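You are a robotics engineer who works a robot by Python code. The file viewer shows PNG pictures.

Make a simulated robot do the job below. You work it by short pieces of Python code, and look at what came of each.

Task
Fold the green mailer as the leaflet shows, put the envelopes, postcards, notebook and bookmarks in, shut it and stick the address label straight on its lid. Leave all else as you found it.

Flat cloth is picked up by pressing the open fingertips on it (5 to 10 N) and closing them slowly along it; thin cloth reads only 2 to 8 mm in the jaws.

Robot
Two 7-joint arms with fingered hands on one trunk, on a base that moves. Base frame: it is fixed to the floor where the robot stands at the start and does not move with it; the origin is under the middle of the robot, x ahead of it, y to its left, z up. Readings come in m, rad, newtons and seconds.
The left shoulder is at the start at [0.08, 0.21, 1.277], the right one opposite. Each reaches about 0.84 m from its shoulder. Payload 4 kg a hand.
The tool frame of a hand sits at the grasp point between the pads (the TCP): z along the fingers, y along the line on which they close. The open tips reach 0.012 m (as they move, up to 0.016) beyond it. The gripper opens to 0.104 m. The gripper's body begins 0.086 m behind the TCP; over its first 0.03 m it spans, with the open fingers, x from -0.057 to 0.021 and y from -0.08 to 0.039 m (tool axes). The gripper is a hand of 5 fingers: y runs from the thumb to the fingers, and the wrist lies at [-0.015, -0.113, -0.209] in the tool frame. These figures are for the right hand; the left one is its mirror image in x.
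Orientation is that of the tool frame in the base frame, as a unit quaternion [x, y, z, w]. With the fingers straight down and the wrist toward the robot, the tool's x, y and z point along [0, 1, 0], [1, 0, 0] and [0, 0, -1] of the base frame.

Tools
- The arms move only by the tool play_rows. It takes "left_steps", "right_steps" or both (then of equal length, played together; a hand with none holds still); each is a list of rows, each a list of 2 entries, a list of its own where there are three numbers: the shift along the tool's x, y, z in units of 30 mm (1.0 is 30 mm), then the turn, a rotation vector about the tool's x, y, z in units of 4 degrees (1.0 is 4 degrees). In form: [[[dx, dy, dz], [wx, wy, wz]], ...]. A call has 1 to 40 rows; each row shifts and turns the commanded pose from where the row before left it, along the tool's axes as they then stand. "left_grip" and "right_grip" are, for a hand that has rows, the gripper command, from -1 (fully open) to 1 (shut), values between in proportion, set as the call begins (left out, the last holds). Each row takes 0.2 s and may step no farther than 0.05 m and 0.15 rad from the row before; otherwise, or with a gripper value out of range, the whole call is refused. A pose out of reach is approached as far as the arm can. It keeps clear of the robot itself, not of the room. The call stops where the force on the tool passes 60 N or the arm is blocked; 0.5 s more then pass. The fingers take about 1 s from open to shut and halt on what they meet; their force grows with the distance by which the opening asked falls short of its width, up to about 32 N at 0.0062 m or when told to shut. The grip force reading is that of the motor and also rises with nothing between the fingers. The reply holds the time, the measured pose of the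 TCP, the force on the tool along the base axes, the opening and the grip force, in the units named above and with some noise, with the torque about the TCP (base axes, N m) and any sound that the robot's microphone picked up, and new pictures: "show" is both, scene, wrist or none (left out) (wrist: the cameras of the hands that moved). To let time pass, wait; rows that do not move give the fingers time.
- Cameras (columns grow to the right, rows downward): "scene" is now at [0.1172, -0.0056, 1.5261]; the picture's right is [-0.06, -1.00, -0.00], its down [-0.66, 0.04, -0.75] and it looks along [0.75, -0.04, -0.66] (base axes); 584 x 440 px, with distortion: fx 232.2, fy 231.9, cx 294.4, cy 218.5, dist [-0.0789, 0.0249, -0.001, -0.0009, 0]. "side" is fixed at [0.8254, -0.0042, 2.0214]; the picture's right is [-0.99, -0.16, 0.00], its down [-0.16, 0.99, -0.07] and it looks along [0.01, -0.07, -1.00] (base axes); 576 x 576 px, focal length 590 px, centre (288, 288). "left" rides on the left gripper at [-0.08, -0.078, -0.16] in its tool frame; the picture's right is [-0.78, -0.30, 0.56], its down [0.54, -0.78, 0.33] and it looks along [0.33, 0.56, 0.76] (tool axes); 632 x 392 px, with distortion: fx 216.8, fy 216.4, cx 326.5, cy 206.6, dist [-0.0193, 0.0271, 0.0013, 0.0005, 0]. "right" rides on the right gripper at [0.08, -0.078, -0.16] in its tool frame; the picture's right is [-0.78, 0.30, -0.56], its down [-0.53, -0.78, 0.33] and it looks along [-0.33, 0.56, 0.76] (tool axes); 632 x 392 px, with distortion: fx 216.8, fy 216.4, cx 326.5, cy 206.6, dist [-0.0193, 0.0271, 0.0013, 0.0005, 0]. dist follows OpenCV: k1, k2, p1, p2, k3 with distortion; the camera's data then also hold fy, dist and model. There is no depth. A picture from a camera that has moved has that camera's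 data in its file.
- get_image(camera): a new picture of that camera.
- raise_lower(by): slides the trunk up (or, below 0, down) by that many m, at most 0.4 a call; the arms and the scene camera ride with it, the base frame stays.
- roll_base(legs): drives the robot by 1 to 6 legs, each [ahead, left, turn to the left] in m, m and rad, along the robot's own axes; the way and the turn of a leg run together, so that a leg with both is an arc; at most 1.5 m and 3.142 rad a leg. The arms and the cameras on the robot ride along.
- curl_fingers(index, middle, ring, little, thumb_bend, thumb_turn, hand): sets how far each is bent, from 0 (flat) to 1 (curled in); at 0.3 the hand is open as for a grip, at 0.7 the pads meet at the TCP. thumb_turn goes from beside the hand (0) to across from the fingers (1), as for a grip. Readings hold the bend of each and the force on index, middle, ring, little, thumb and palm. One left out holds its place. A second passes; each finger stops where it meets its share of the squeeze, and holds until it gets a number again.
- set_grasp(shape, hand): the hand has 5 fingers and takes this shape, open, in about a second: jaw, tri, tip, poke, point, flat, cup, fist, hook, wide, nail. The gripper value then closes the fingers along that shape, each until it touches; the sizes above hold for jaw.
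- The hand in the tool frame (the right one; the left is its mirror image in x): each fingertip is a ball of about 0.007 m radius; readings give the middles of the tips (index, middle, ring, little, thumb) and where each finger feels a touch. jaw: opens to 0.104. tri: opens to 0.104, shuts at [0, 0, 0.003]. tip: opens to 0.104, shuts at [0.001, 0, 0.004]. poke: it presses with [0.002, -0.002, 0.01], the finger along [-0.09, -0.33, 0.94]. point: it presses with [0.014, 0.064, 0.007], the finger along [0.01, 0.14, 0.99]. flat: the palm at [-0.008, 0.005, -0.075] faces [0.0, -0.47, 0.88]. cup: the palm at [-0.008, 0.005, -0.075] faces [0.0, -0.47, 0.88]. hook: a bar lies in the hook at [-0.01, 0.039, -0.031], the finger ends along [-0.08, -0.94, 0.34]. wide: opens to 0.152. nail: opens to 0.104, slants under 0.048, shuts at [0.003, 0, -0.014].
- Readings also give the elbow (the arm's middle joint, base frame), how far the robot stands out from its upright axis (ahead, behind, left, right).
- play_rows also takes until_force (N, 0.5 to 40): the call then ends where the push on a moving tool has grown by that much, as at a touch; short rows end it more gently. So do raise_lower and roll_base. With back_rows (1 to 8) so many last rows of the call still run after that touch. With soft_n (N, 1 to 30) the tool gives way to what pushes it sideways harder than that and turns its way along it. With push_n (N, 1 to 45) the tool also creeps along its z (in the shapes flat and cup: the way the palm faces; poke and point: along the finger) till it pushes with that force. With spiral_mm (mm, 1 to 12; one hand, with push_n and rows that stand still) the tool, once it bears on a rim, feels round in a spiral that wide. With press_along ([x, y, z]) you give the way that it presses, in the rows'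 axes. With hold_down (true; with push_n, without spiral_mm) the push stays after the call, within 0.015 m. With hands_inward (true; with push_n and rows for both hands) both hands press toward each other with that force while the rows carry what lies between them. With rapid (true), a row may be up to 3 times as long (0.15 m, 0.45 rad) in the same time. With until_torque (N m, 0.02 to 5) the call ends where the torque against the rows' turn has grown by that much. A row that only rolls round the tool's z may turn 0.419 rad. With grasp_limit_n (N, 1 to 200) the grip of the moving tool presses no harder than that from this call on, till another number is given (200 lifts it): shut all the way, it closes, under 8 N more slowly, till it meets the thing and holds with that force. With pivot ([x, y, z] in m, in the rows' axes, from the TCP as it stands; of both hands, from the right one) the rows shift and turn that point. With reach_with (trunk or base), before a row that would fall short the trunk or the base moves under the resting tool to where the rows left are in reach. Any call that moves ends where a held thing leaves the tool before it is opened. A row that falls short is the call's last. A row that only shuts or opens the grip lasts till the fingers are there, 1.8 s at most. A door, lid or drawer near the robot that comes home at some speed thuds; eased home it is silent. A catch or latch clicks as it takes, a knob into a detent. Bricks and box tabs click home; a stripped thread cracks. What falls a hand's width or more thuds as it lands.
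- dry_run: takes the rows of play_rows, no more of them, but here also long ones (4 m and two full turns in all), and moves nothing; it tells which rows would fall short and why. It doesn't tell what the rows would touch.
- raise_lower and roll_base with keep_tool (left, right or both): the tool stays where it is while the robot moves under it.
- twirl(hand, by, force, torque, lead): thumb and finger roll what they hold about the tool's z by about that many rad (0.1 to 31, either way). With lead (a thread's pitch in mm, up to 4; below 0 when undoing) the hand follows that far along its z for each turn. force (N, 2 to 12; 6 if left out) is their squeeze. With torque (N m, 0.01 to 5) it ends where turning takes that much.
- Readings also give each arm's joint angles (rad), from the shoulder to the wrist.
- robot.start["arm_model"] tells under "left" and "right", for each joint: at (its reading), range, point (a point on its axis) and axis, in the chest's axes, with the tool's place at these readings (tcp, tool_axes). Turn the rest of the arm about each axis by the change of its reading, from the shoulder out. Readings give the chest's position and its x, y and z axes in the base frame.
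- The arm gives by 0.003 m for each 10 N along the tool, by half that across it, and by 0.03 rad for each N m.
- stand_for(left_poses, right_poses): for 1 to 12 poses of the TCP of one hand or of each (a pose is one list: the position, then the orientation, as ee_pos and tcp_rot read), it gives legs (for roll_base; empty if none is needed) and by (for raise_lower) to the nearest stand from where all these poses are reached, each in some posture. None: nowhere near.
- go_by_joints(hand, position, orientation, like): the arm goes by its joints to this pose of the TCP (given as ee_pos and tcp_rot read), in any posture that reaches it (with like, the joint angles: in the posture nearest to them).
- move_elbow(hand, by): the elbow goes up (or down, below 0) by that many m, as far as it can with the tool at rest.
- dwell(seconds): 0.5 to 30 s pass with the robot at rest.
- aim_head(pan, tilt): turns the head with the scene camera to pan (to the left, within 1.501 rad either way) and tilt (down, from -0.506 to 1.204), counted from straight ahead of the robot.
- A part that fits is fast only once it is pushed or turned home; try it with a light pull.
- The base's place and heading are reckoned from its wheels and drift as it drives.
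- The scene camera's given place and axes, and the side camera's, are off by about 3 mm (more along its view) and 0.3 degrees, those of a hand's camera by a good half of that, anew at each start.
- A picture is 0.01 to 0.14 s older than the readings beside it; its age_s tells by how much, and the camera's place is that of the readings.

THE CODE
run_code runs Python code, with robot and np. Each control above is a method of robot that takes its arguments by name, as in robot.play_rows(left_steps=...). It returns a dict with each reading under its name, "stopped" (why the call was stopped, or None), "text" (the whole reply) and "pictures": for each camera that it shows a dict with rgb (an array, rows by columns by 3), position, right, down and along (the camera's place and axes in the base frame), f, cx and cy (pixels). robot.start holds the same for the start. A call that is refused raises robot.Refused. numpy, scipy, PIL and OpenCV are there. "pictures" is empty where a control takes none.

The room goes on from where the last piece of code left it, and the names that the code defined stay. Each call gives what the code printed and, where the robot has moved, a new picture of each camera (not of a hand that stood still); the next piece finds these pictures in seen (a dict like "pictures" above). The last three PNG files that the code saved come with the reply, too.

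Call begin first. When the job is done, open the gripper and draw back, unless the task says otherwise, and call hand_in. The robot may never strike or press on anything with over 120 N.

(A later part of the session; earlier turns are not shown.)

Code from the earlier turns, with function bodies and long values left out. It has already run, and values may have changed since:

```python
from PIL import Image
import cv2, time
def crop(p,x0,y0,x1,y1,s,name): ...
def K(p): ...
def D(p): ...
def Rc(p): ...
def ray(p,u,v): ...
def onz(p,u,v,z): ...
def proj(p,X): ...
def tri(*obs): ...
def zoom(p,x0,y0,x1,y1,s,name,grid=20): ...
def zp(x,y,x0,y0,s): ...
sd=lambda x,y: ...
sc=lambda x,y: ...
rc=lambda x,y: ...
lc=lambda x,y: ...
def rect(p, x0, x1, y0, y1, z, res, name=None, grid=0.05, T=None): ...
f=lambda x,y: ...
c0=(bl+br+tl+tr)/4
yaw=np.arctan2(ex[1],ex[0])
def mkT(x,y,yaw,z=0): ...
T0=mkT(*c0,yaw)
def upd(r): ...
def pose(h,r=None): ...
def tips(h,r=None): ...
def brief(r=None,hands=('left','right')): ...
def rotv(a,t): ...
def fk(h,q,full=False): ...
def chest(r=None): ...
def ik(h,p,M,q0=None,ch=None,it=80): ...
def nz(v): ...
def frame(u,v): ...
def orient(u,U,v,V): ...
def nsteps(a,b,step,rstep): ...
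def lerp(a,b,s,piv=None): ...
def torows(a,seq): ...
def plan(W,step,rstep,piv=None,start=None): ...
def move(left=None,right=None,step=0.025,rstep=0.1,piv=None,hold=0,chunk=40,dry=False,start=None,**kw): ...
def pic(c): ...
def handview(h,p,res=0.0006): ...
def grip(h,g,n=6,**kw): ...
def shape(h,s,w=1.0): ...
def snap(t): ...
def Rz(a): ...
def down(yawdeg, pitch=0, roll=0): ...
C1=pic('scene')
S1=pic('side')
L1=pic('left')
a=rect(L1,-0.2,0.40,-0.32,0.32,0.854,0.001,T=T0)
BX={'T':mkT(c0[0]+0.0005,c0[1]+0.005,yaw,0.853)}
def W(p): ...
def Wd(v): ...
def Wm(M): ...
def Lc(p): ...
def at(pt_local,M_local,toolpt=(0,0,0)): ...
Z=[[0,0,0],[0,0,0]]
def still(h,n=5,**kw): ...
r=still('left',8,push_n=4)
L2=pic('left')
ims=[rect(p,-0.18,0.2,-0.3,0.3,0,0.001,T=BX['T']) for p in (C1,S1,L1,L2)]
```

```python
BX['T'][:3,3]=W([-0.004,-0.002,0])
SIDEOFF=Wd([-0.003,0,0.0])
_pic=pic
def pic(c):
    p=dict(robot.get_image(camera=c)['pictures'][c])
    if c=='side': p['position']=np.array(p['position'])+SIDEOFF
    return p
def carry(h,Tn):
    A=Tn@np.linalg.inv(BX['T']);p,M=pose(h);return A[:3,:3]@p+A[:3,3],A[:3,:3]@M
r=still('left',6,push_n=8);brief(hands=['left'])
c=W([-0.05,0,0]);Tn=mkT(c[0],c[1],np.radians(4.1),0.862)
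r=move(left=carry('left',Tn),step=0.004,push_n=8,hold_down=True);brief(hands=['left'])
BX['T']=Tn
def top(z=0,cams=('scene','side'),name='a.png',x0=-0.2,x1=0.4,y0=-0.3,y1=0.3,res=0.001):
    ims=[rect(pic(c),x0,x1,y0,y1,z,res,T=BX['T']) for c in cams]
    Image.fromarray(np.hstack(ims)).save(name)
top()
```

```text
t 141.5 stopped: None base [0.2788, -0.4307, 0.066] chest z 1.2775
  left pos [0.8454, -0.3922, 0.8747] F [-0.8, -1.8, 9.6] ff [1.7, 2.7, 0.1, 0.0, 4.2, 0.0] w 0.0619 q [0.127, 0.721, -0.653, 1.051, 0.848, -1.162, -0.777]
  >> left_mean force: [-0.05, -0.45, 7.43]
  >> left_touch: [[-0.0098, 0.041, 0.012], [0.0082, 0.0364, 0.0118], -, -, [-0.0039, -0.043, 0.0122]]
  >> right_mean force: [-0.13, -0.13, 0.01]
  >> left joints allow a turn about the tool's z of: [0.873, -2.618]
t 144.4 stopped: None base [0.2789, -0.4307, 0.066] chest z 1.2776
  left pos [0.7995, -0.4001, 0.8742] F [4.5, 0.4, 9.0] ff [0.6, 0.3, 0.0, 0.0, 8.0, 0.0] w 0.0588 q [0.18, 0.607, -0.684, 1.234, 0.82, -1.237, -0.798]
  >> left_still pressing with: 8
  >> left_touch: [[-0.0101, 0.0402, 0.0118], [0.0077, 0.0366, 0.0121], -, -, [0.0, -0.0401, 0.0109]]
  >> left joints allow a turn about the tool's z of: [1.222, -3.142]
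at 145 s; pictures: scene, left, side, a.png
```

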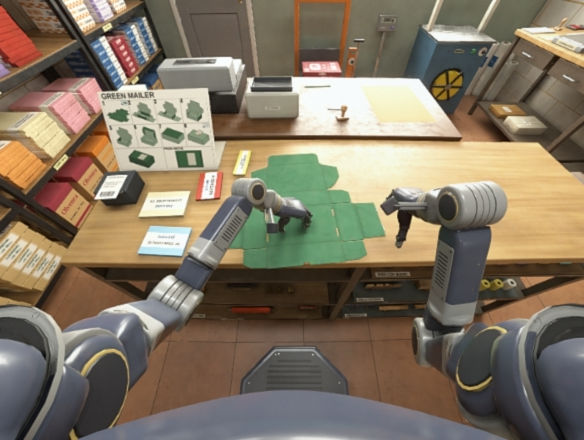

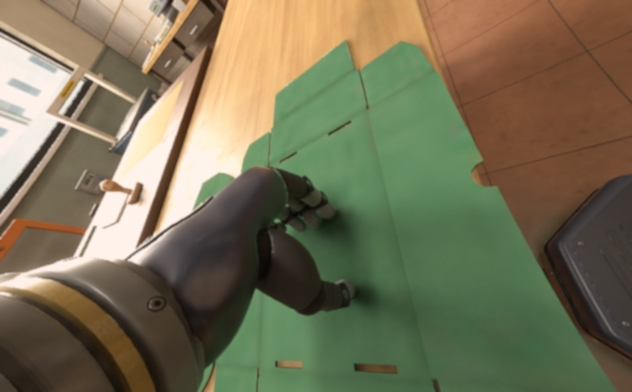

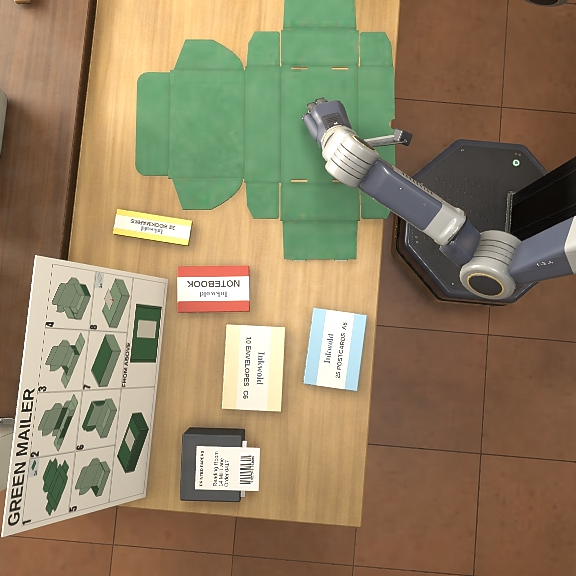

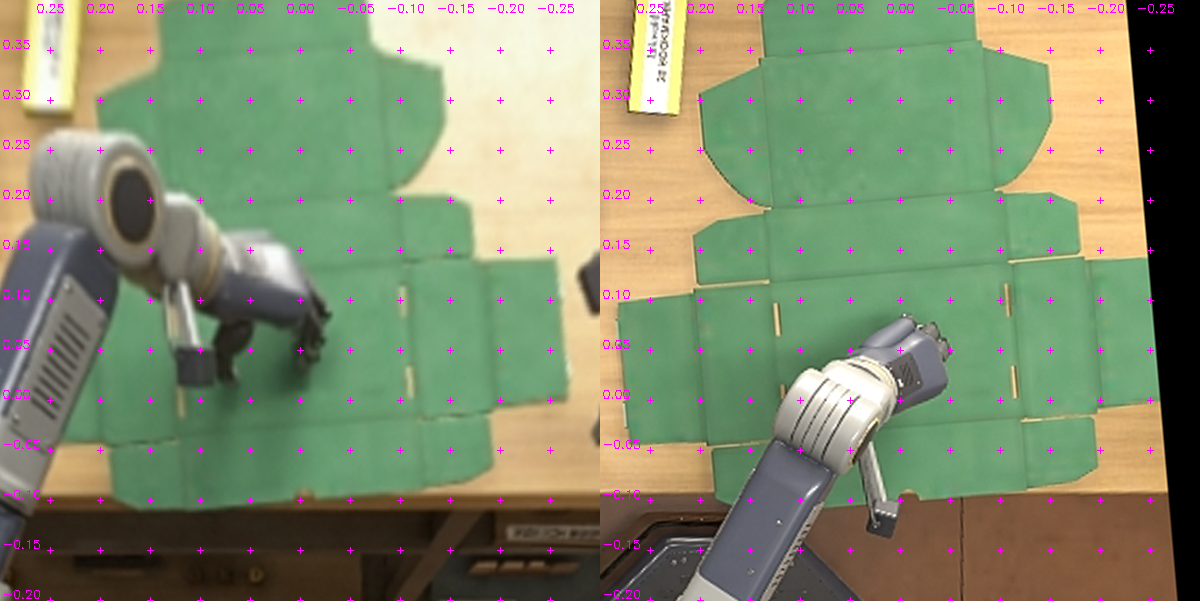

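```python
BX['T']=mkT(c0[0]+0.0005,c0[1]+0.005,yaw,0.862);BX['T'][:3,3]=W([-0.004,-0.002,0])
def rel(h,d,M=None):
    p,M0=pose(h);return p+np.array(d,float),(M0 if M is None else M)
move(left=rel('left',[0,0,0.06]))
shape('left','flat')
def curl(h,w=1,**k):
    r=upd(robot.curl_fingers(hand=h,**k))
    if w: r=upd(robot.dwell(seconds=w))
    return r
r=curl('left',index=0.12,ring=0.12,middle=0.0);print(r['left_fingertips'],r['left_bend'])
ft=np.array(r['left_fingertips']);PAD=(ft[0]+ft[2])/2
move(left=at([0.03,0,0.03],down(-45),PAD));print(Lc(tips('left')))
r=move(left=at([0.03,0,0.0],down(-45),PAD),step=0.002,until_force=3);brief(hands=['left'])
r=still('left',8,push_n=6,press_along=[0,0,1]);brief(hands=['left']);print(Lc(tips('left')))
```

```text
err left [-0.0005 -0.0005 -0.0045] 0.004
[[-0.0093, 0.0824, -0.0105], [0.0098, 0.1071, -0.0201], [0.0293, 0.084, -0.0118], [0.0545, 0.076, -0.0365], [-0.041, 0.0558, -0.0475]] [0.12, 0.0, 0.12, 0.0, 0.74, 0.06]
  err left [-0.0033  0.0024  0.0011] 0.006
[[ 0.0128 -0.0102  0.0307]
 [ 0.0438 -0.0142  0.0402]
 [ 0.0413  0.0159  0.0318]
 [ 0.0535  0.0395  0.0563]
 [-0.0283 -0.0136  0.0678]]
STOP stopped in row 15 (left hand): the force on the tool changed by as much as was asked; the commanded pose now lies on the row's line, as far along as the tool got
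  err left [ 0.0012 -0.0021  0.0066] 0.008
t 157.9 stopped: stopped in row 15 (left hand): the force on the tool changed by as much as was asked; the commanded pose now lies on the row's line, as far along as the tool got base [0.2788, -0.4307, 0.066] chest z 1.2765
  left pos [0.7833, -0.3813, 0.8574] F [-0.3, 0.1, 0.3] ff [0.1, 0.1, 0.6, 0.0, 0.0, 0.1] w 0.0399 q [0.201, 0.368, -0.663, 1.471, 0.37, -1.127, -0.237]
  >> left_touch: [-, -, [0.0302, 0.0844, -0.0059], -, -]
  >> left joints allow a turn about the tool's z of: [2.094, -2.793]
  >> stopped in row 15 (left hand): the force on the tool changed by as much as was asked; the commanded pose now lies on the row's line, as far along as the tool got
t 160.1 stopped: None base [0.2788, -0.4307, 0.066] chest z 1.2765
  left pos [0.7831, -0.3808, 0.8545] F [-1.6, -0.6, 4.1] ff [0.5, 0.1, 2.9, 0.0, 0.0, 0.0] w 0.0393 q [0.204, 0.358, -0.661, 1.464, 0.374, -1.105, -0.251]
  >> left_mean force: [-0.07, -0.43, 4.8]
  >> left_touch: [[-0.0102, 0.0873, -0.0092], -, [0.0299, 0.086, -0.0086], -, -]
  >> right_mean force: [-0.04, -0.08, 0.0]
  >> left joints allow a turn about the tool's z of: [1.92, -2.793]
[[ 0.0198 -0.0182  0.0074]
 [ 0.0479 -0.018   0.0135]
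 [ 0.0476  0.0107  0.007 ]
 [ 0.0569  0.0357  0.0298]
 [-0.0245 -0.0182  0.0403]]
at 160 s; pictures: scene, left, side
```

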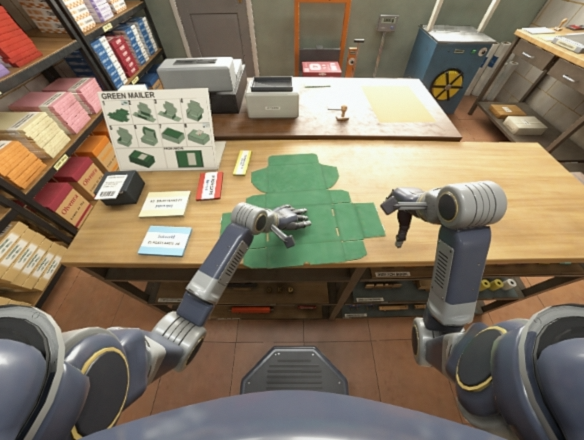

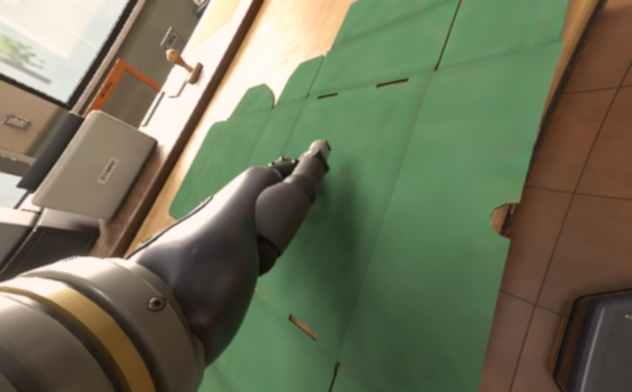

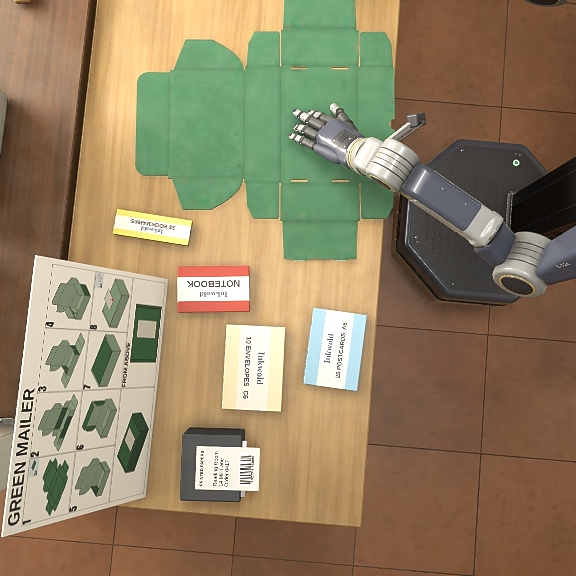

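```python
Told=BX['T'].copy()
c=W([-0.05,0,0]);Tn=mkT(c[0],c[1],np.radians(4.1),0.862)
r=move(left=carry('left',Tn),step=0.004,push_n=5,press_along=[0,0,1],hold_down=True);brief(hands=['left'])
BX['T']=Tn
top()
```

```text
err left [ 0.0014  0.0013 -0.0053] 0.005
t 165.1 stopped: None base [0.2788, -0.4307, 0.066] chest z 1.2765
  left pos [0.7388, -0.3838, 0.8492] F [0.7, -0.1, 4.0] ff [0.1, 0.1, 4.3, 0.0, 0.0, 0.0] w 0.0392 q [0.258, 0.218, -0.675, 1.597, 0.356, -1.145, -0.368]
  >> left_still pressing with: 5
  >> left_touch: [-, -, [0.0341, 0.0896, -0.0122], -, -]
  >> left joints allow a turn about the tool's z of: [2.793, -3.316]
at 165 s; pictures: scene, left, side, a.png
```

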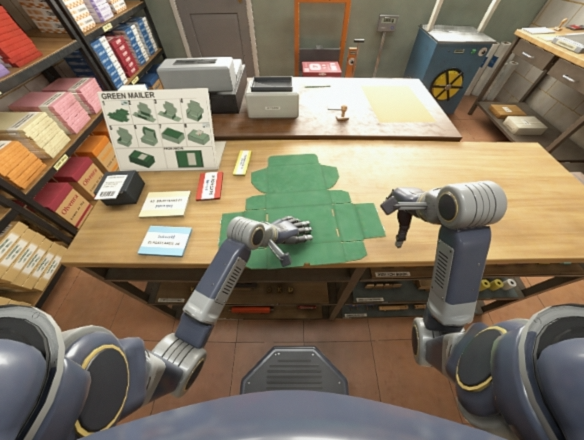

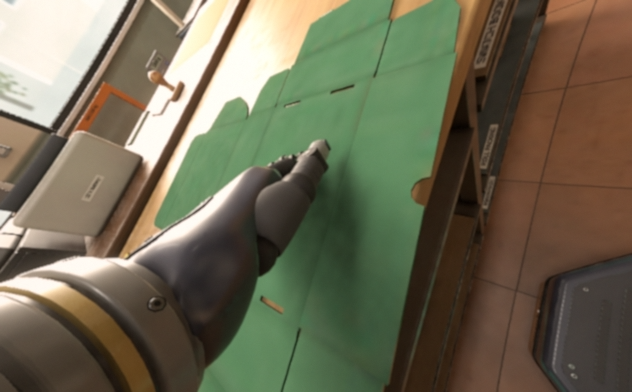

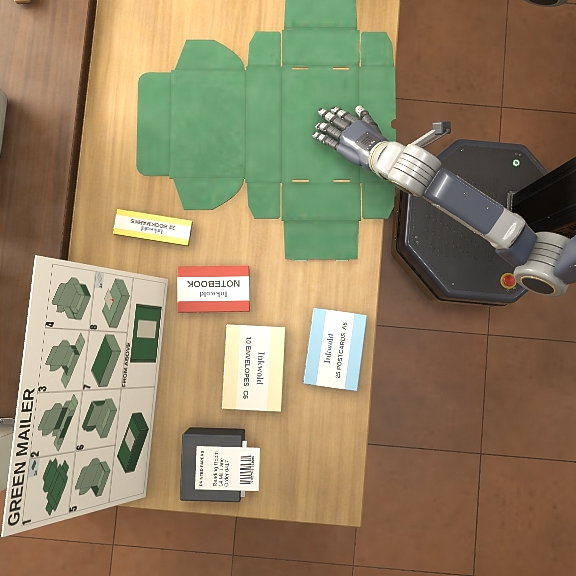

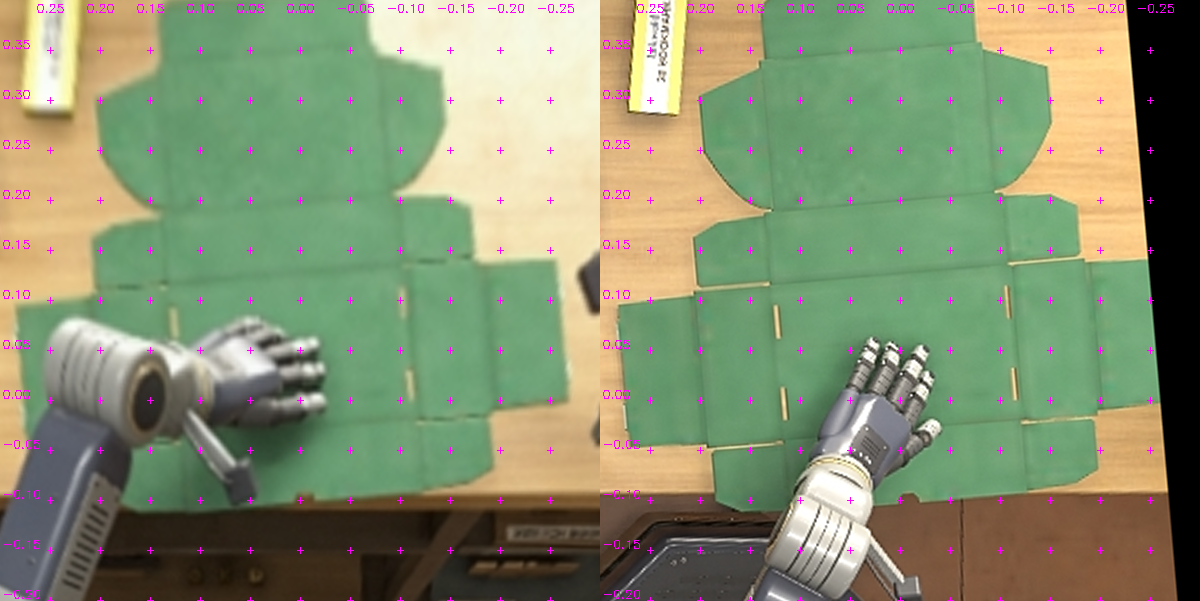

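```python
move(left=rel('left',[0,0,0.08]))
BX['T']=Told.copy();BX['T'][:3,3]=W([-0.002,0,0])
def mir(P_,sx=1,sy=1): return [(x*sx,y*sy) for x,y in P_]
ear=[(0.083,0.120),(0.083,0.192),(0.133,0.192),(0.146,0.168),(0.149,0.120)]
wing=[(0.155,0.112),(0.16,0.130),(0.18,0.150),(0.217,0.176),(0.274,0.176),(0.297,0.112)]
box=lambda x0,x1,y0,y1:[(x0,y0),(x1,y0),(x1,y1),(x0,y1)]
PAN={'base':(None,None,None,box(-.078,.078,-.121,.121)),
 'F':('base',(-.078,0),(-1,0),box(-.152,-.078,-.12,.12)),
 'B':('base',(.078,0),(1,0),box(.078,.152,-.12,.12)),
 'lid':('B',(.152,0),(1,0),box(.152,.304,-.112,.112)),
 'tuck':('lid',(.304,0),(1,0),[(.304,-.107),(.351,-.107),(.365,-.101),(.371,-.087),(.371,.087),(.365,.101),(.351,.107),(.304,.107)])}
for s,n in ((1,'L'),(-1,'R')):
    PAN['eF'+n]=('F',(0,.12*s),(0,s),mir(ear,-1,s));PAN['eB'+n]=('B',(0,.12*s),(0,s),mir(ear,1,s))
    PAN['w'+n]=('lid',(0,.112*s),(0,s),mir(wing,1,s))
    PAN['o'+n]=('base',(0,.122*s),(0,s),mir(box(-.079,.079,.122,.196),1,s))
    PAN['s'+n]=('o'+n,(0,.196*s),(0,s),mir(box(-.074,.074,.196,.202),1,s))
    PAN['i'+n]=('s'+n,(0,.202*s),(0,s),mir([(-.074,.202),(.074,.202),(.071,.275),(-.071,.275)],1,s))
ANG={k:0. for k in PAN}
def panT(k,A=None):
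    A={**ANG,**(A or {})};par,hp,d,_=PAN[k]
    if par is None: return np.eye(4)
    ax=np.cross([d[0],d[1],0],[0,0,1]);Q=rotv(ax,np.radians(A[k]));hp=np.array([hp[0],hp[1],0]);T=np.eye(4);T[:3,:3]=Q;T[:3,3]=hp-Q@hp
    return panT(par,A)@T
def pp(k,x,y,z=0,A=None): return (panT(k,A)@[x,y,z,1])[:3]
def poly(k,A=None,T=None):
    T=(BX['T'] if T is None else T)@panT(k,A);return np.array([(T@[x,y,0,1])[:3] for x,y in PAN[k][3]])
def over(p,s=3,A=None,roi=None,wire=True,keys=None):
    pts=np.vstack([proj(p,poly(k,A)) for k in PAN]);H,Wi=p['rgb'].shape[:2]
    if roi is None:
        x0,y0=np.maximum(pts.min(0)-25,0).astype(int);x1,y1=np.minimum(pts.max(0)+25,[Wi,H]).astype(int)
    else: x0,y0,x1,y1=roi
    c=zoom(p,x0,y0,x1,y1,s,'/tmp/_z.png')
    if wire:
        for k in (keys or PAN):
            Q=poly(k,A);Q=np.vstack([np.linspace(Q[i],Q[(i+1)%len(Q)],6) for i in range(len(Q))])
            cc=(Q-p['position'])@Rc(p)
            if (cc[:,2]<0.02).any() or (np.linalg.norm(cc[:,:2],axis=1)/cc[:,2]).max()>2.2: continue
            u=(proj(p,Q)-[x0,y0]+.5)*s
            cv2.polylines(c,[np.round(u).astype(np.int32)],True,(255,255,0),1,cv2.LINE_AA)
    return c
def hcat(ims):
    H=max(i.shape[0] for i in ims);return np.hstack([np.pad(i,((0,H-i.shape[0]),(0,0),(0,0))) for i in ims])
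PICS={}
def look(cams=('scene','side'),wire=True,name='a.png',new=True,**k):
    if new:
        for c in cams: PICS[c]=pic(c)
    Image.fromarray(hcat([over(PICS[c],{'scene':4,'side':2.5}.get(c,1.6),wire=wire,**k) for c in cams])).save(name)
shape('left','flat',0)
move(left=at([-0.08,0.2,0.14],down(-20)))
look()
```

```text
err left [-0.0011 -0.0027 -0.002 ] 0.019
at 172 s; pictures: scene, left, side, _z.png, a.png
```

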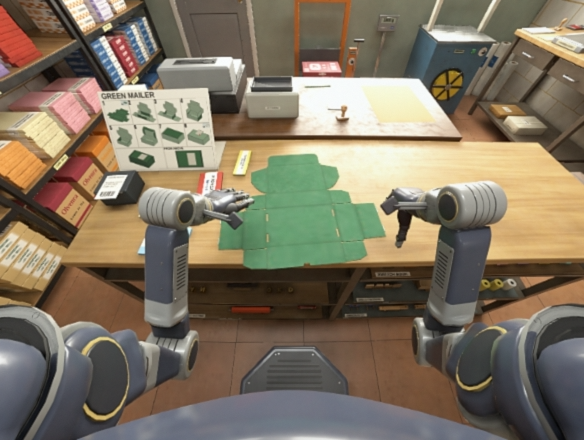

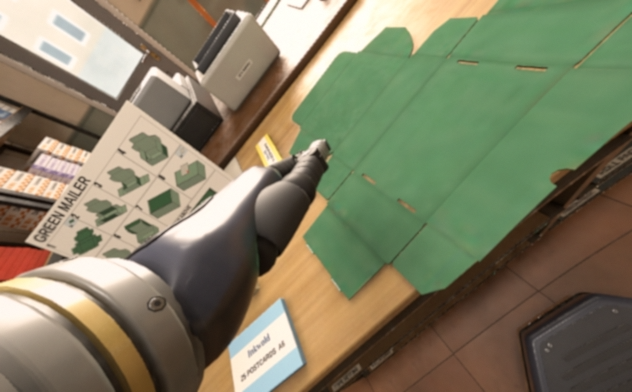

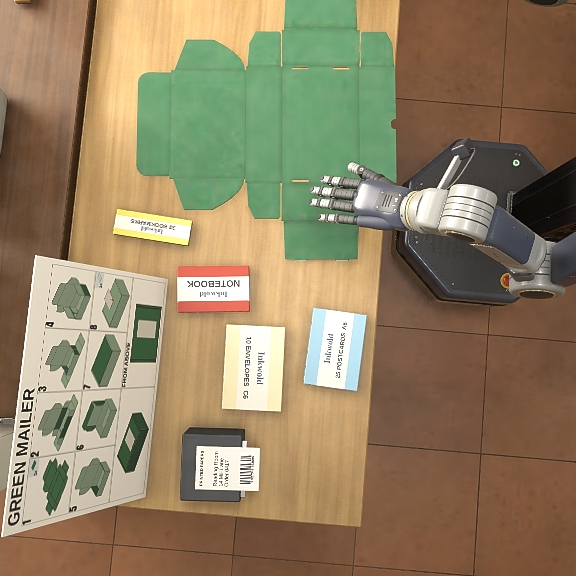

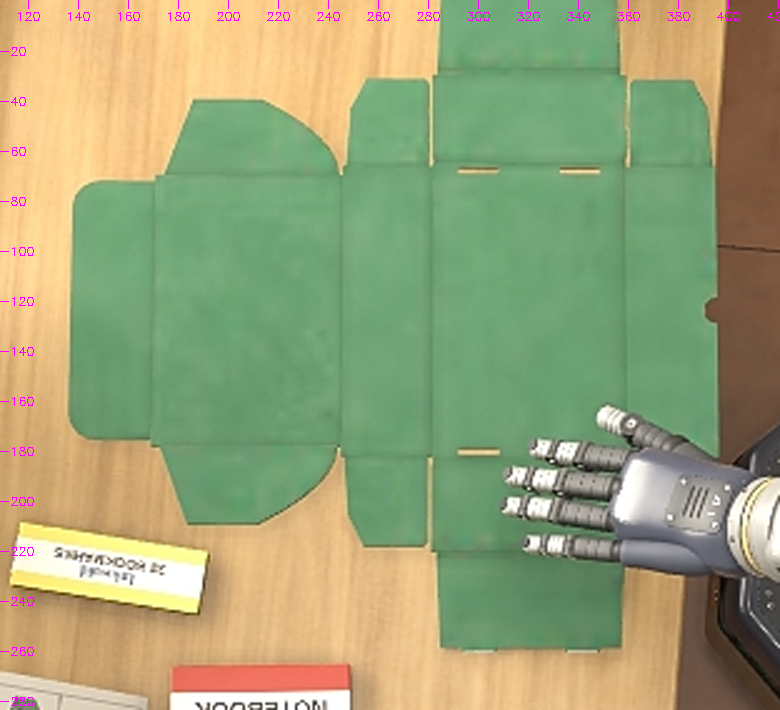

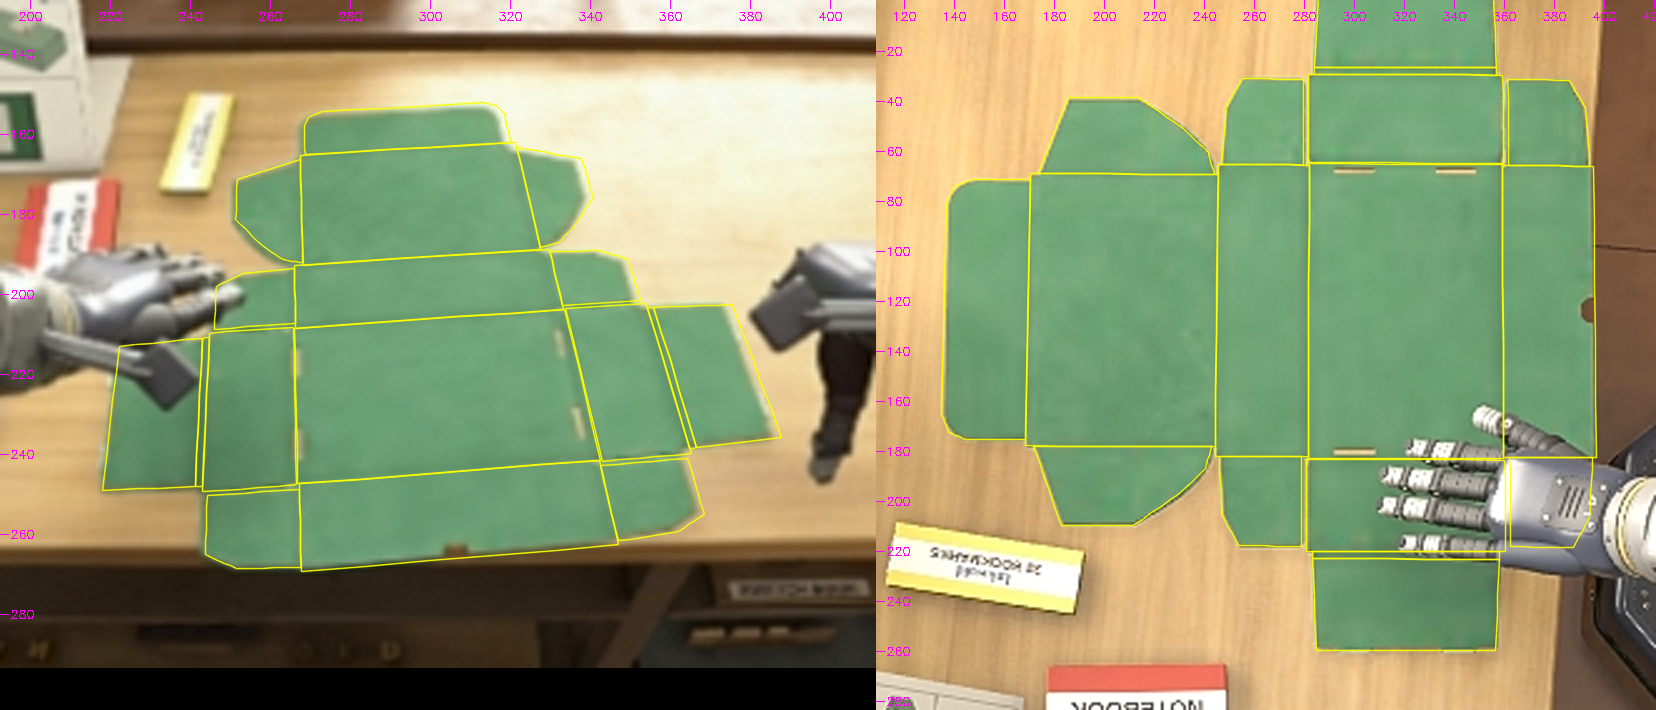

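```python
def zoom(p,x0,y0,x1,y1,s,name=None,grid=20):
    im=p['rgb'] if isinstance(p,dict) else p
    c=cv2.resize(im[y0:y1,x0:x1],None,fx=s,fy=s,interpolation=cv2.INTER_CUBIC).copy()
    if grid:
        for x in range((x0//grid+1)*grid,x1,grid):
            X=int((x-x0+.5)*s); cv2.line(c,(X,0),(X,8),(255,0,255),1); cv2.putText(c,str(x),(X-12,20),0,0.4,(255,0,255),1)
        for y in range((y0//grid+1)*grid,y1,grid):
            Y=int((y-y0+.5)*s); cv2.line(c,(0,Y),(8,Y),(255,0,255),1); cv2.putText(c,str(y),(10,Y+4),0,0.4,(255,0,255),1)
    if name and not name.startswith('/tmp'): Image.fromarray(c).save(name)
    return c
SCOFF=np.array([0.001,-0.003,0])
def pic(c):
    p=dict(robot.get_image(camera=c)['pictures'][c])
    if c=='side': p['position']=np.array(p['position'])+SIDEOFF
    if c=='scene': p['position']=np.array(p['position'])+SCOFF
    return p
grip('right',-0.1,4)
tg=at([0.005,-0.03,0.05],down(65));print(ik('right',*tg)[:2])
move(right=[at([0.0,-0.1,0.15],down(50)),tg])
def press(h,z,F,step=0.002,uf=3):
    p,M=pose(h);p=p.copy();p[2]=BX['T'][2,3]+z
    move(**{h:(p,M)},step=step,until_force=uf)
    return still(h,8,push_n=F,press_along=list(map(float,M.T@[0,0,-1])),hold_down=True)
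move(right=at([0.005,-0.03,0.022],down(65)))
r=press('right',0.005,10);brief();print(Lc(tips('right')))
MID={'left':np.array([0.0099,0.1061,-0.0186]),'right':np.array([-0.0099,0.1061,-0.0186])}
def Fpt(th,rho,y,off=0.0085): return pp('F',-0.078-rho,y,-off,{'F':th})
Mp=down(-25,20)
w=[at([-0.19,0.1,0.08],Mp,MID['left']),at([-0.18,0.085,-0.025],Mp,MID['left']),at([-0.149,0.075,-0.025],Mp,MID['left'])]
for t in w: print(ik('left',*t)[:2])
move(left=w,dry=True);
```

```text
(array([ 0.3367,  0.7522, -0.7712,  1.1941,  0.9863, -1.3221, -0.8533]), np.float64(2.3103421748302496e-05))
STOP stopped in row 7 (right hand): the force on the tool changed by as much as was asked; the commanded pose now lies on the row's line, as far along as the tool got
  err right [0.0009 0.0014 0.0091] 0.007
t 184.6 stopped: None base [0.2788, -0.4307, 0.066] chest z 1.2781
  left pos [0.7156, -0.2391, 1.0027] F [-1.5, 0.0, -0.6] ff [0.1, 0.0, 0.0, 0.1, 0.1, 0.1] w 0.0963 q [0.415, 0.305, -0.469, 2.089, 0.248, -1.702, -0.061]
  right pos [0.8339, -0.4516, 0.8757] F [-1.5, 1.4, 10.8] ff [0.0, 6.0, 0.1, 0.1, 4.4, 0.0] w 0.0567 q [0.281, 0.688, -0.686, 1.112, 0.937, -1.269, -0.953]
  >> left_mean force: [0.07, -0.07, 0.02]
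  >> right_mean force: [-1.12, 0.29, 9.31]
  >> right_still pressing with: 10
  >> right_touch: [-, [-0.0094, 0.0341, 0.0125], -, -, [0.0041, -0.0403, 0.0129]]
  >> right joints allow a turn about the tool's z of: [3.142, -1.047]
[[ 0.015   0.008   0.0117]
 [ 0.0306 -0.0002  0.01  ]
 [ 0.0471 -0.0057  0.0134]
 [ 0.0607 -0.0109  0.0258]
 [-0.0095 -0.0609  0.0111]]
(array([ 0.0311, -1.0293, -0.2782,  2.1886,  0.2673, -0.2291, -0.5875]), np.float64(4.898450700903443e-05))
(array([-0.0193, -0.7978, -0.2696,  1.7839,  0.3527, -0.0274, -0.5892]), np.float64(0.00011159645193398765))
(array([ 0.0614, -0.7066, -0.3104,  1.7622,  0.2829, -0.112 , -0.5419]), np.float64(8.725302312099448e-05))
every row is in reach
left fingertips at the last pose, as now bent (base frame): [[0.647, -0.391, 0.839], [0.662, -0.374, 0.832], [0.661, -0.35, 0.839], [0.644, -0.322, 0.842], [0.595, -0.407, 0.846]]
at 185 s; pictures: scene, right, left, side
```

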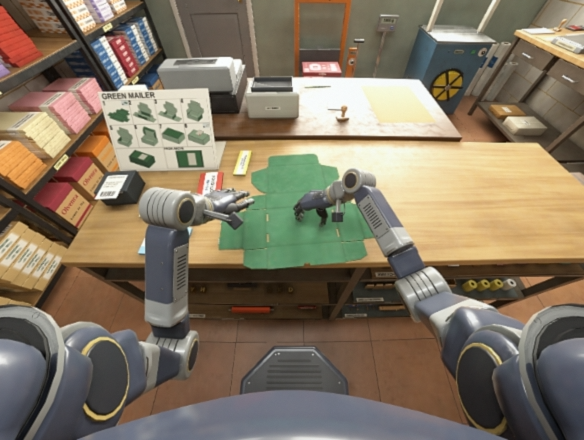

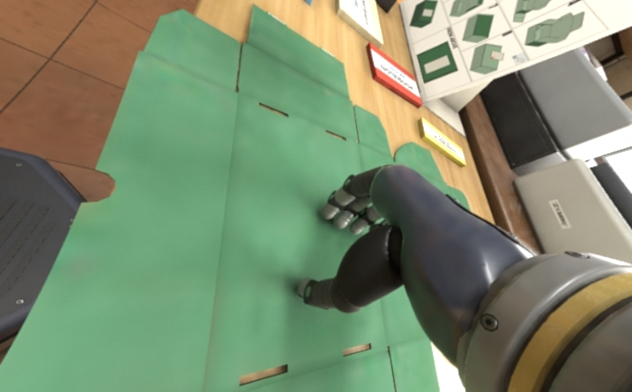

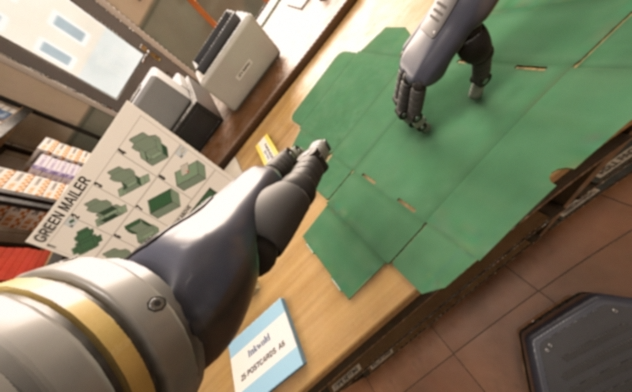

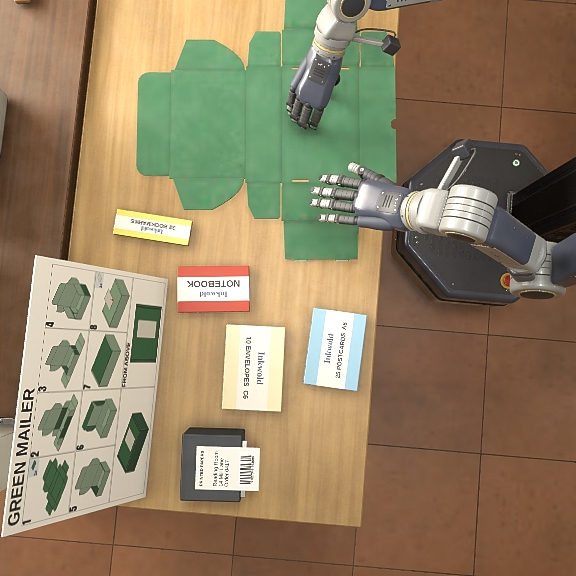

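```python
move(left=w[:2]);brief();print(Lc(tips('left')))
move(left=w[2],step=0.004,until_force=4);brief();print(Lc(tips('left')))
look(('side','left','right'))
```

```text
t 188.1 stopped: None base [0.2788, -0.4307, 0.066] chest z 1.2784
  left pos [0.5402, -0.3532, 0.7835] F [0.2, -0.3, 0.3] ff [0.1, 0.0, 0.0, 0.0, 0.0, 0.0] w 0.0963 q [-0.037, -0.801, -0.262, 1.789, 0.326, -0.023, -0.557]
  right pos [0.8334, -0.4527, 0.8745] F [0.0, 0.6, 10.1] ff [0.0, 5.1, 0.0, 0.0, 4.5, 0.0] w 0.0568 q [0.279, 0.689, -0.686, 1.108, 0.935, -1.265, -0.951]
  >> right_still pressing with: 10
  >> right_touch: [-, [-0.0097, 0.0345, 0.0126], -, -, [0.0036, -0.0413, 0.0117]]
  >> left joints allow a turn about the tool's z of: [3.491, -0.349]
[[-0.2001  0.0698 -0.0221]
 [-0.1824  0.0839 -0.0297]
 [-0.1789  0.1086 -0.0226]
 [-0.1926  0.1385 -0.018 ]
 [-0.2539  0.0618 -0.0148]]
  err left [-0.001   0.003   0.0012] 0.005
t 190.7 stopped: None base [0.2788, -0.4307, 0.066] chest z 1.2784
  left pos [0.5714, -0.3543, 0.7844] F [-0.3, 1.1, 0.0] ff [0.0, 0.0, 0.0, 0.1, 0.0, 0.1] w 0.0963 q [0.049, -0.717, -0.297, 1.768, 0.305, -0.103, -0.56]
  right pos [0.8332, -0.453, 0.8745] F [-0.8, 0.9, 10.5] ff [0.0, 3.0, 0.0, 0.1, 7.0, 0.0] w 0.0568 q [0.279, 0.688, -0.686, 1.11, 0.935, -1.265, -0.951]
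  >> right_still pressing with: 10
  >> right_touch: [-, [-0.009, 0.0352, 0.0123], -, -, [0.0041, -0.0399, 0.0111]]
  >> left joints allow a turn about the tool's z of: [3.142, -0.175]
[[-0.169   0.0645 -0.0212]
 [-0.1514  0.0788 -0.0288]
 [-0.1482  0.1035 -0.0218]
 [-0.1621  0.1332 -0.0171]
 [-0.2228  0.056  -0.014 ]]
at 191 s; pictures: scene, left, side
```

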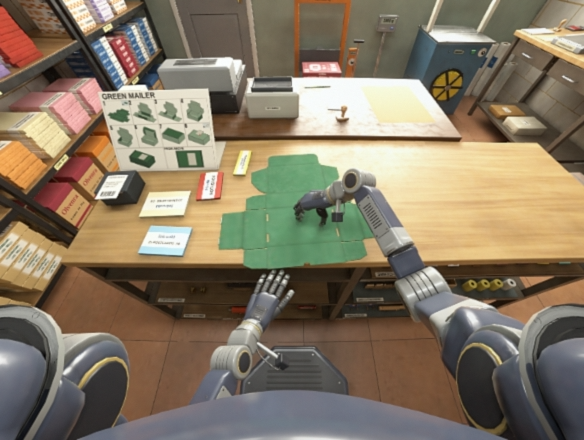

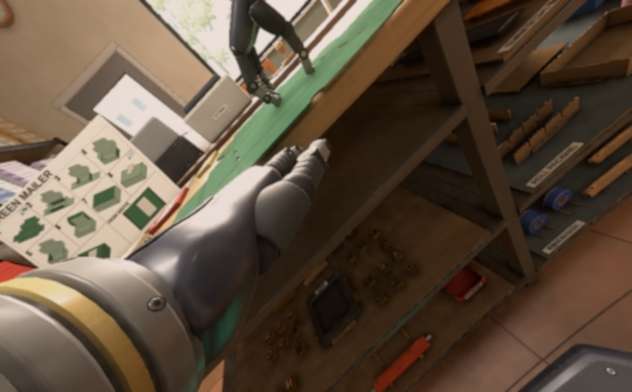

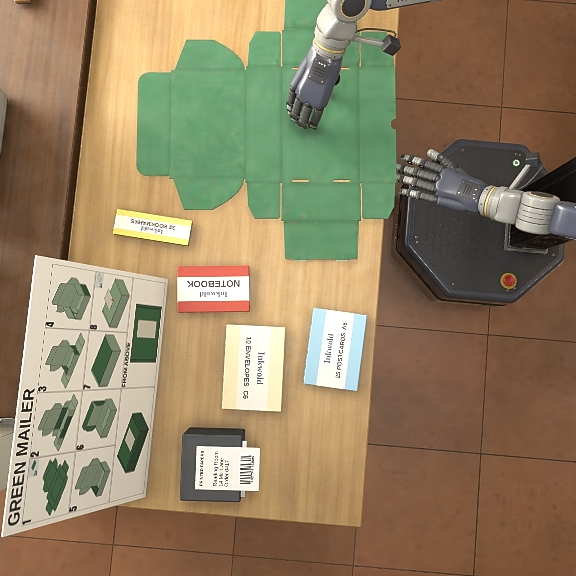

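```python
def look(cams=('scene','side'),wire=True,new=True,**k):
    if new:
        for c in cams: PICS[c]=pic(c)
    ims={c:over(PICS[c],{'scene':4,'side':2.5}.get(c,1.3),wire=wire,**k) for c in cams}
    a=[ims[c] for c in cams if c in('scene','side')];b=[ims[c] for c in cams if c in('left','right')]
    for l,n in ((a,'a.png'),(b,'b.png')):
        if l:
            im=hcat(l)
            if im.shape[1]>1700: im=cv2.resize(im,None,fx=1700/im.shape[1],fy=1700/im.shape[1],interpolation=cv2.INTER_AREA)
            Image.fromarray(im).save(n)
move(left=at([-0.1465,0.075,-0.018],Mp,MID['left']),step=0.004,until_force=4);print(Lc(tips('left'))[1:3])
for th,rho in ((5,0.067),(15,0.064),(30,0.06),(45,0.058)):
    r=move(left=at(Fpt(th,rho,0.075),Mp,MID['left']),step=0.004,until_force=8,hold=3)
    print(th,r['left_finger forces'],r.get('left_mean force'),r.get('right_mean force'),r.get('left_touch'),Lc(tips('left'))[1:3].ravel())
ANG['F']=45
look(('scene','side','left','right'))
```

```text
[[-0.1503  0.0746 -0.0248]
 [-0.1471  0.0993 -0.0178]]
5 [0.0, 0.1, 2.3, 0.0, 0.0, 0.0] [-1.8, 0.41, -1.55] [-0.19, 0.01, 8.98] [None, None, [0.0338, 0.0965, -0.0329], None, None] [-0.146   0.0751 -0.0102 -0.1447  0.0996 -0.0049]
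15 [0.0, 0.0, 3.4, 0.0, 0.0, 0.1] [-1.02, 0.83, -3.17] [-0.14, -0.82, 10.37] [None, None, [0.0349, 0.0968, -0.0336], None, None] [-0.1428  0.0758  0.0033 -0.1403  0.1004  0.0099]
30 [0.1, 0.0, 4.9, 0.1, 0.0, 0.1] [-3.33, 1.22, -3.83] [1.72, 1.03, 10.02] [None, None, [0.0374, 0.0999, -0.0279], None, None] [-0.1377  0.074   0.017  -0.136   0.0982  0.0219]
45 [0.1, 0.0, 4.6, 0.0, 0.1, 0.1] [-2.18, -0.85, -4.29] [3.13, 2.7, 10.72] [None, None, [0.0366, 0.1008, -0.0301], None, None] [-0.1262  0.0762  0.0311 -0.1238  0.1015  0.0378]
at 200 s; pictures: scene, left, side, a.png, b.png
```

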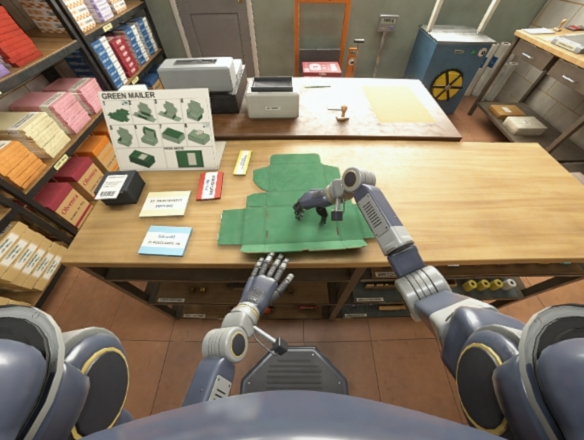

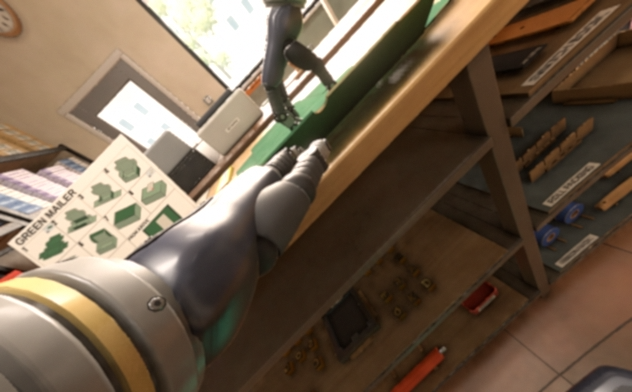

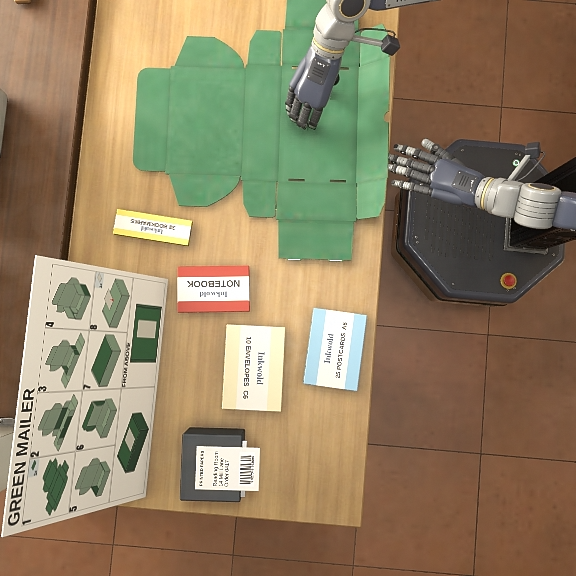

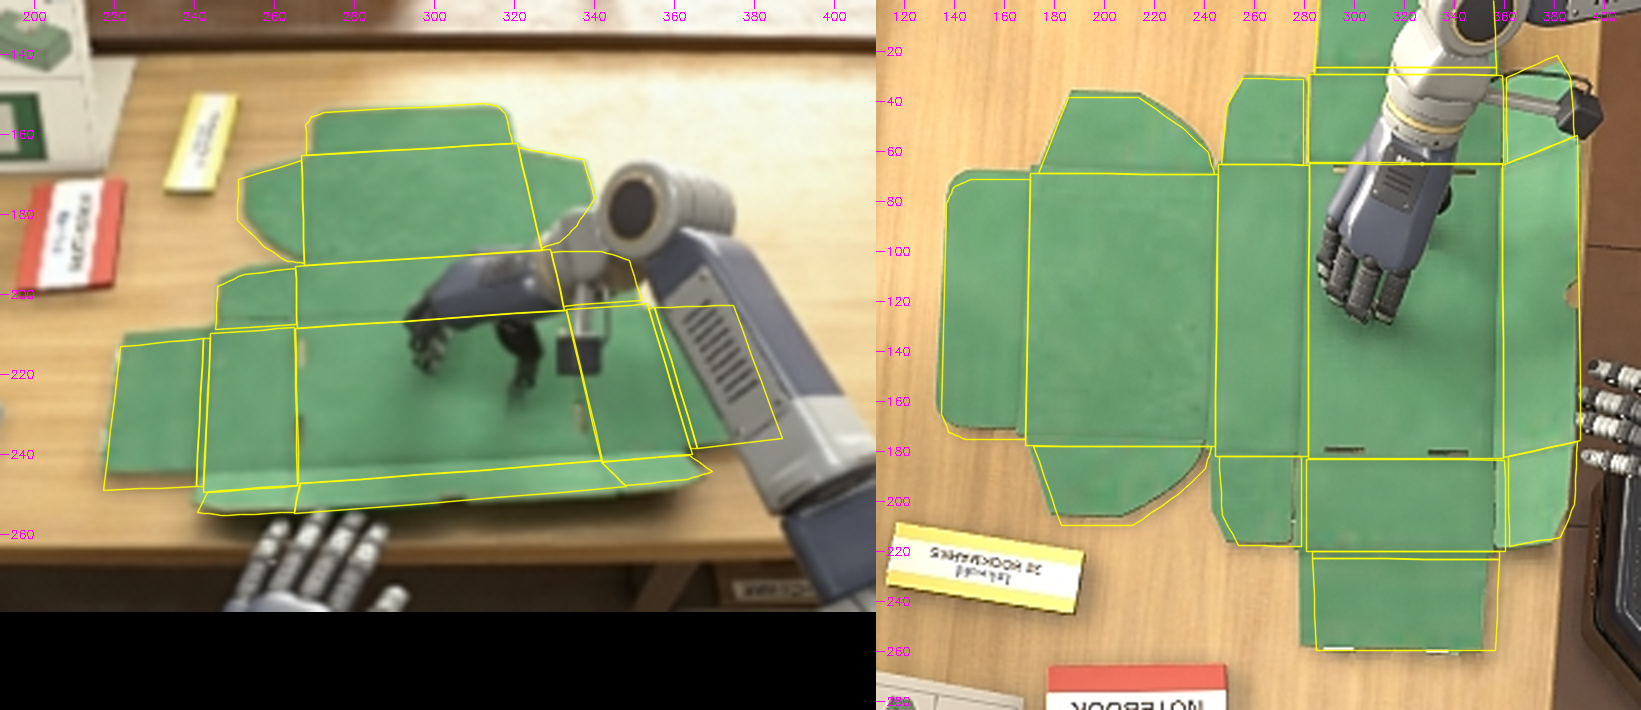

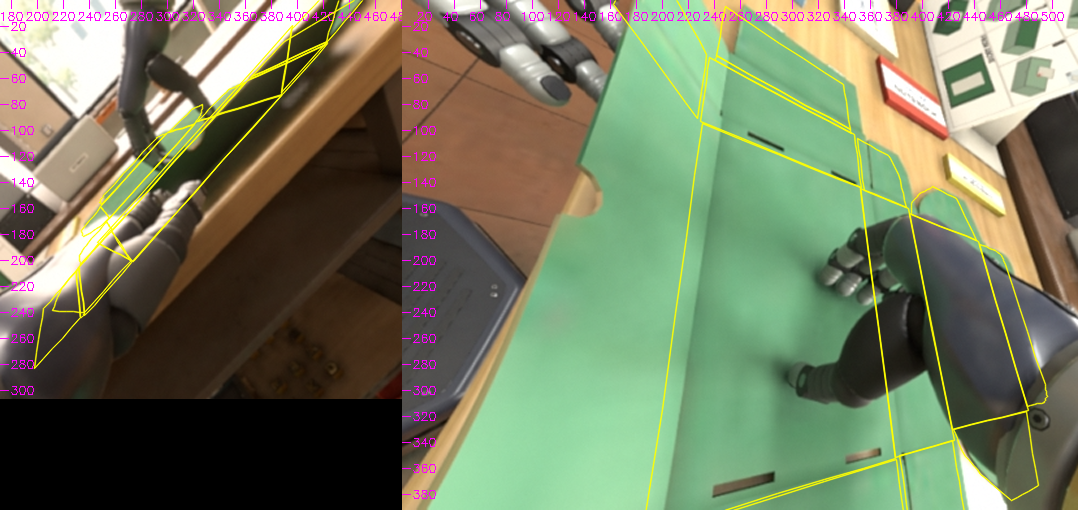

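```python
r=still('right',10,push_n=18,press_along=[0,0,1],hold_down=True);brief();print(Lc(tips('right')))
look(('scene','side','right'))
```

```text
t 202.4 stopped: None base [0.2788, -0.4307, 0.066] chest z 1.2773
  left pos [0.5951, -0.352, 0.8459] F [-0.9, 1.3, -1.6] ff [0.0, 0.0, 3.1, 0.0, 0.0, 0.1] w 0.0963 q [0.202, -0.74, -0.368, 1.981, 0.267, -0.335, -0.613]
  right pos [0.8336, -0.4525, 0.8747] F [0.2, 0.8, 18.3] ff [4.7, 3.6, 0.0, 0.0, 10.1, 0.1] w 0.0585 q [0.274, 0.693, -0.682, 1.103, 0.937, -1.264, -0.956]
  >> left_mean force: [-2.19, 0.11, -3.2]
  >> left_touch: [-, -, [0.0368, 0.1011, -0.0295], -, -]
  >> right_mean force: [1.14, 1.75, 16.45]
  >> right_still pressing with: 18
  >> right_touch: [[0.0104, 0.0379, 0.0123], [-0.0077, 0.0349, 0.012], -, -, [0.0039, -0.0423, 0.0115]]
  >> right joints allow a turn about the tool's z of: [3.142, -1.047]
[[ 0.0147  0.0062  0.0089]
 [ 0.0311 -0.0011  0.0093]
 [ 0.0462 -0.0077  0.0136]
 [ 0.0599 -0.0129  0.0249]
 [-0.0102 -0.062   0.0091]]
at 202 s; pictures: scene, side, a.png, b.png
```

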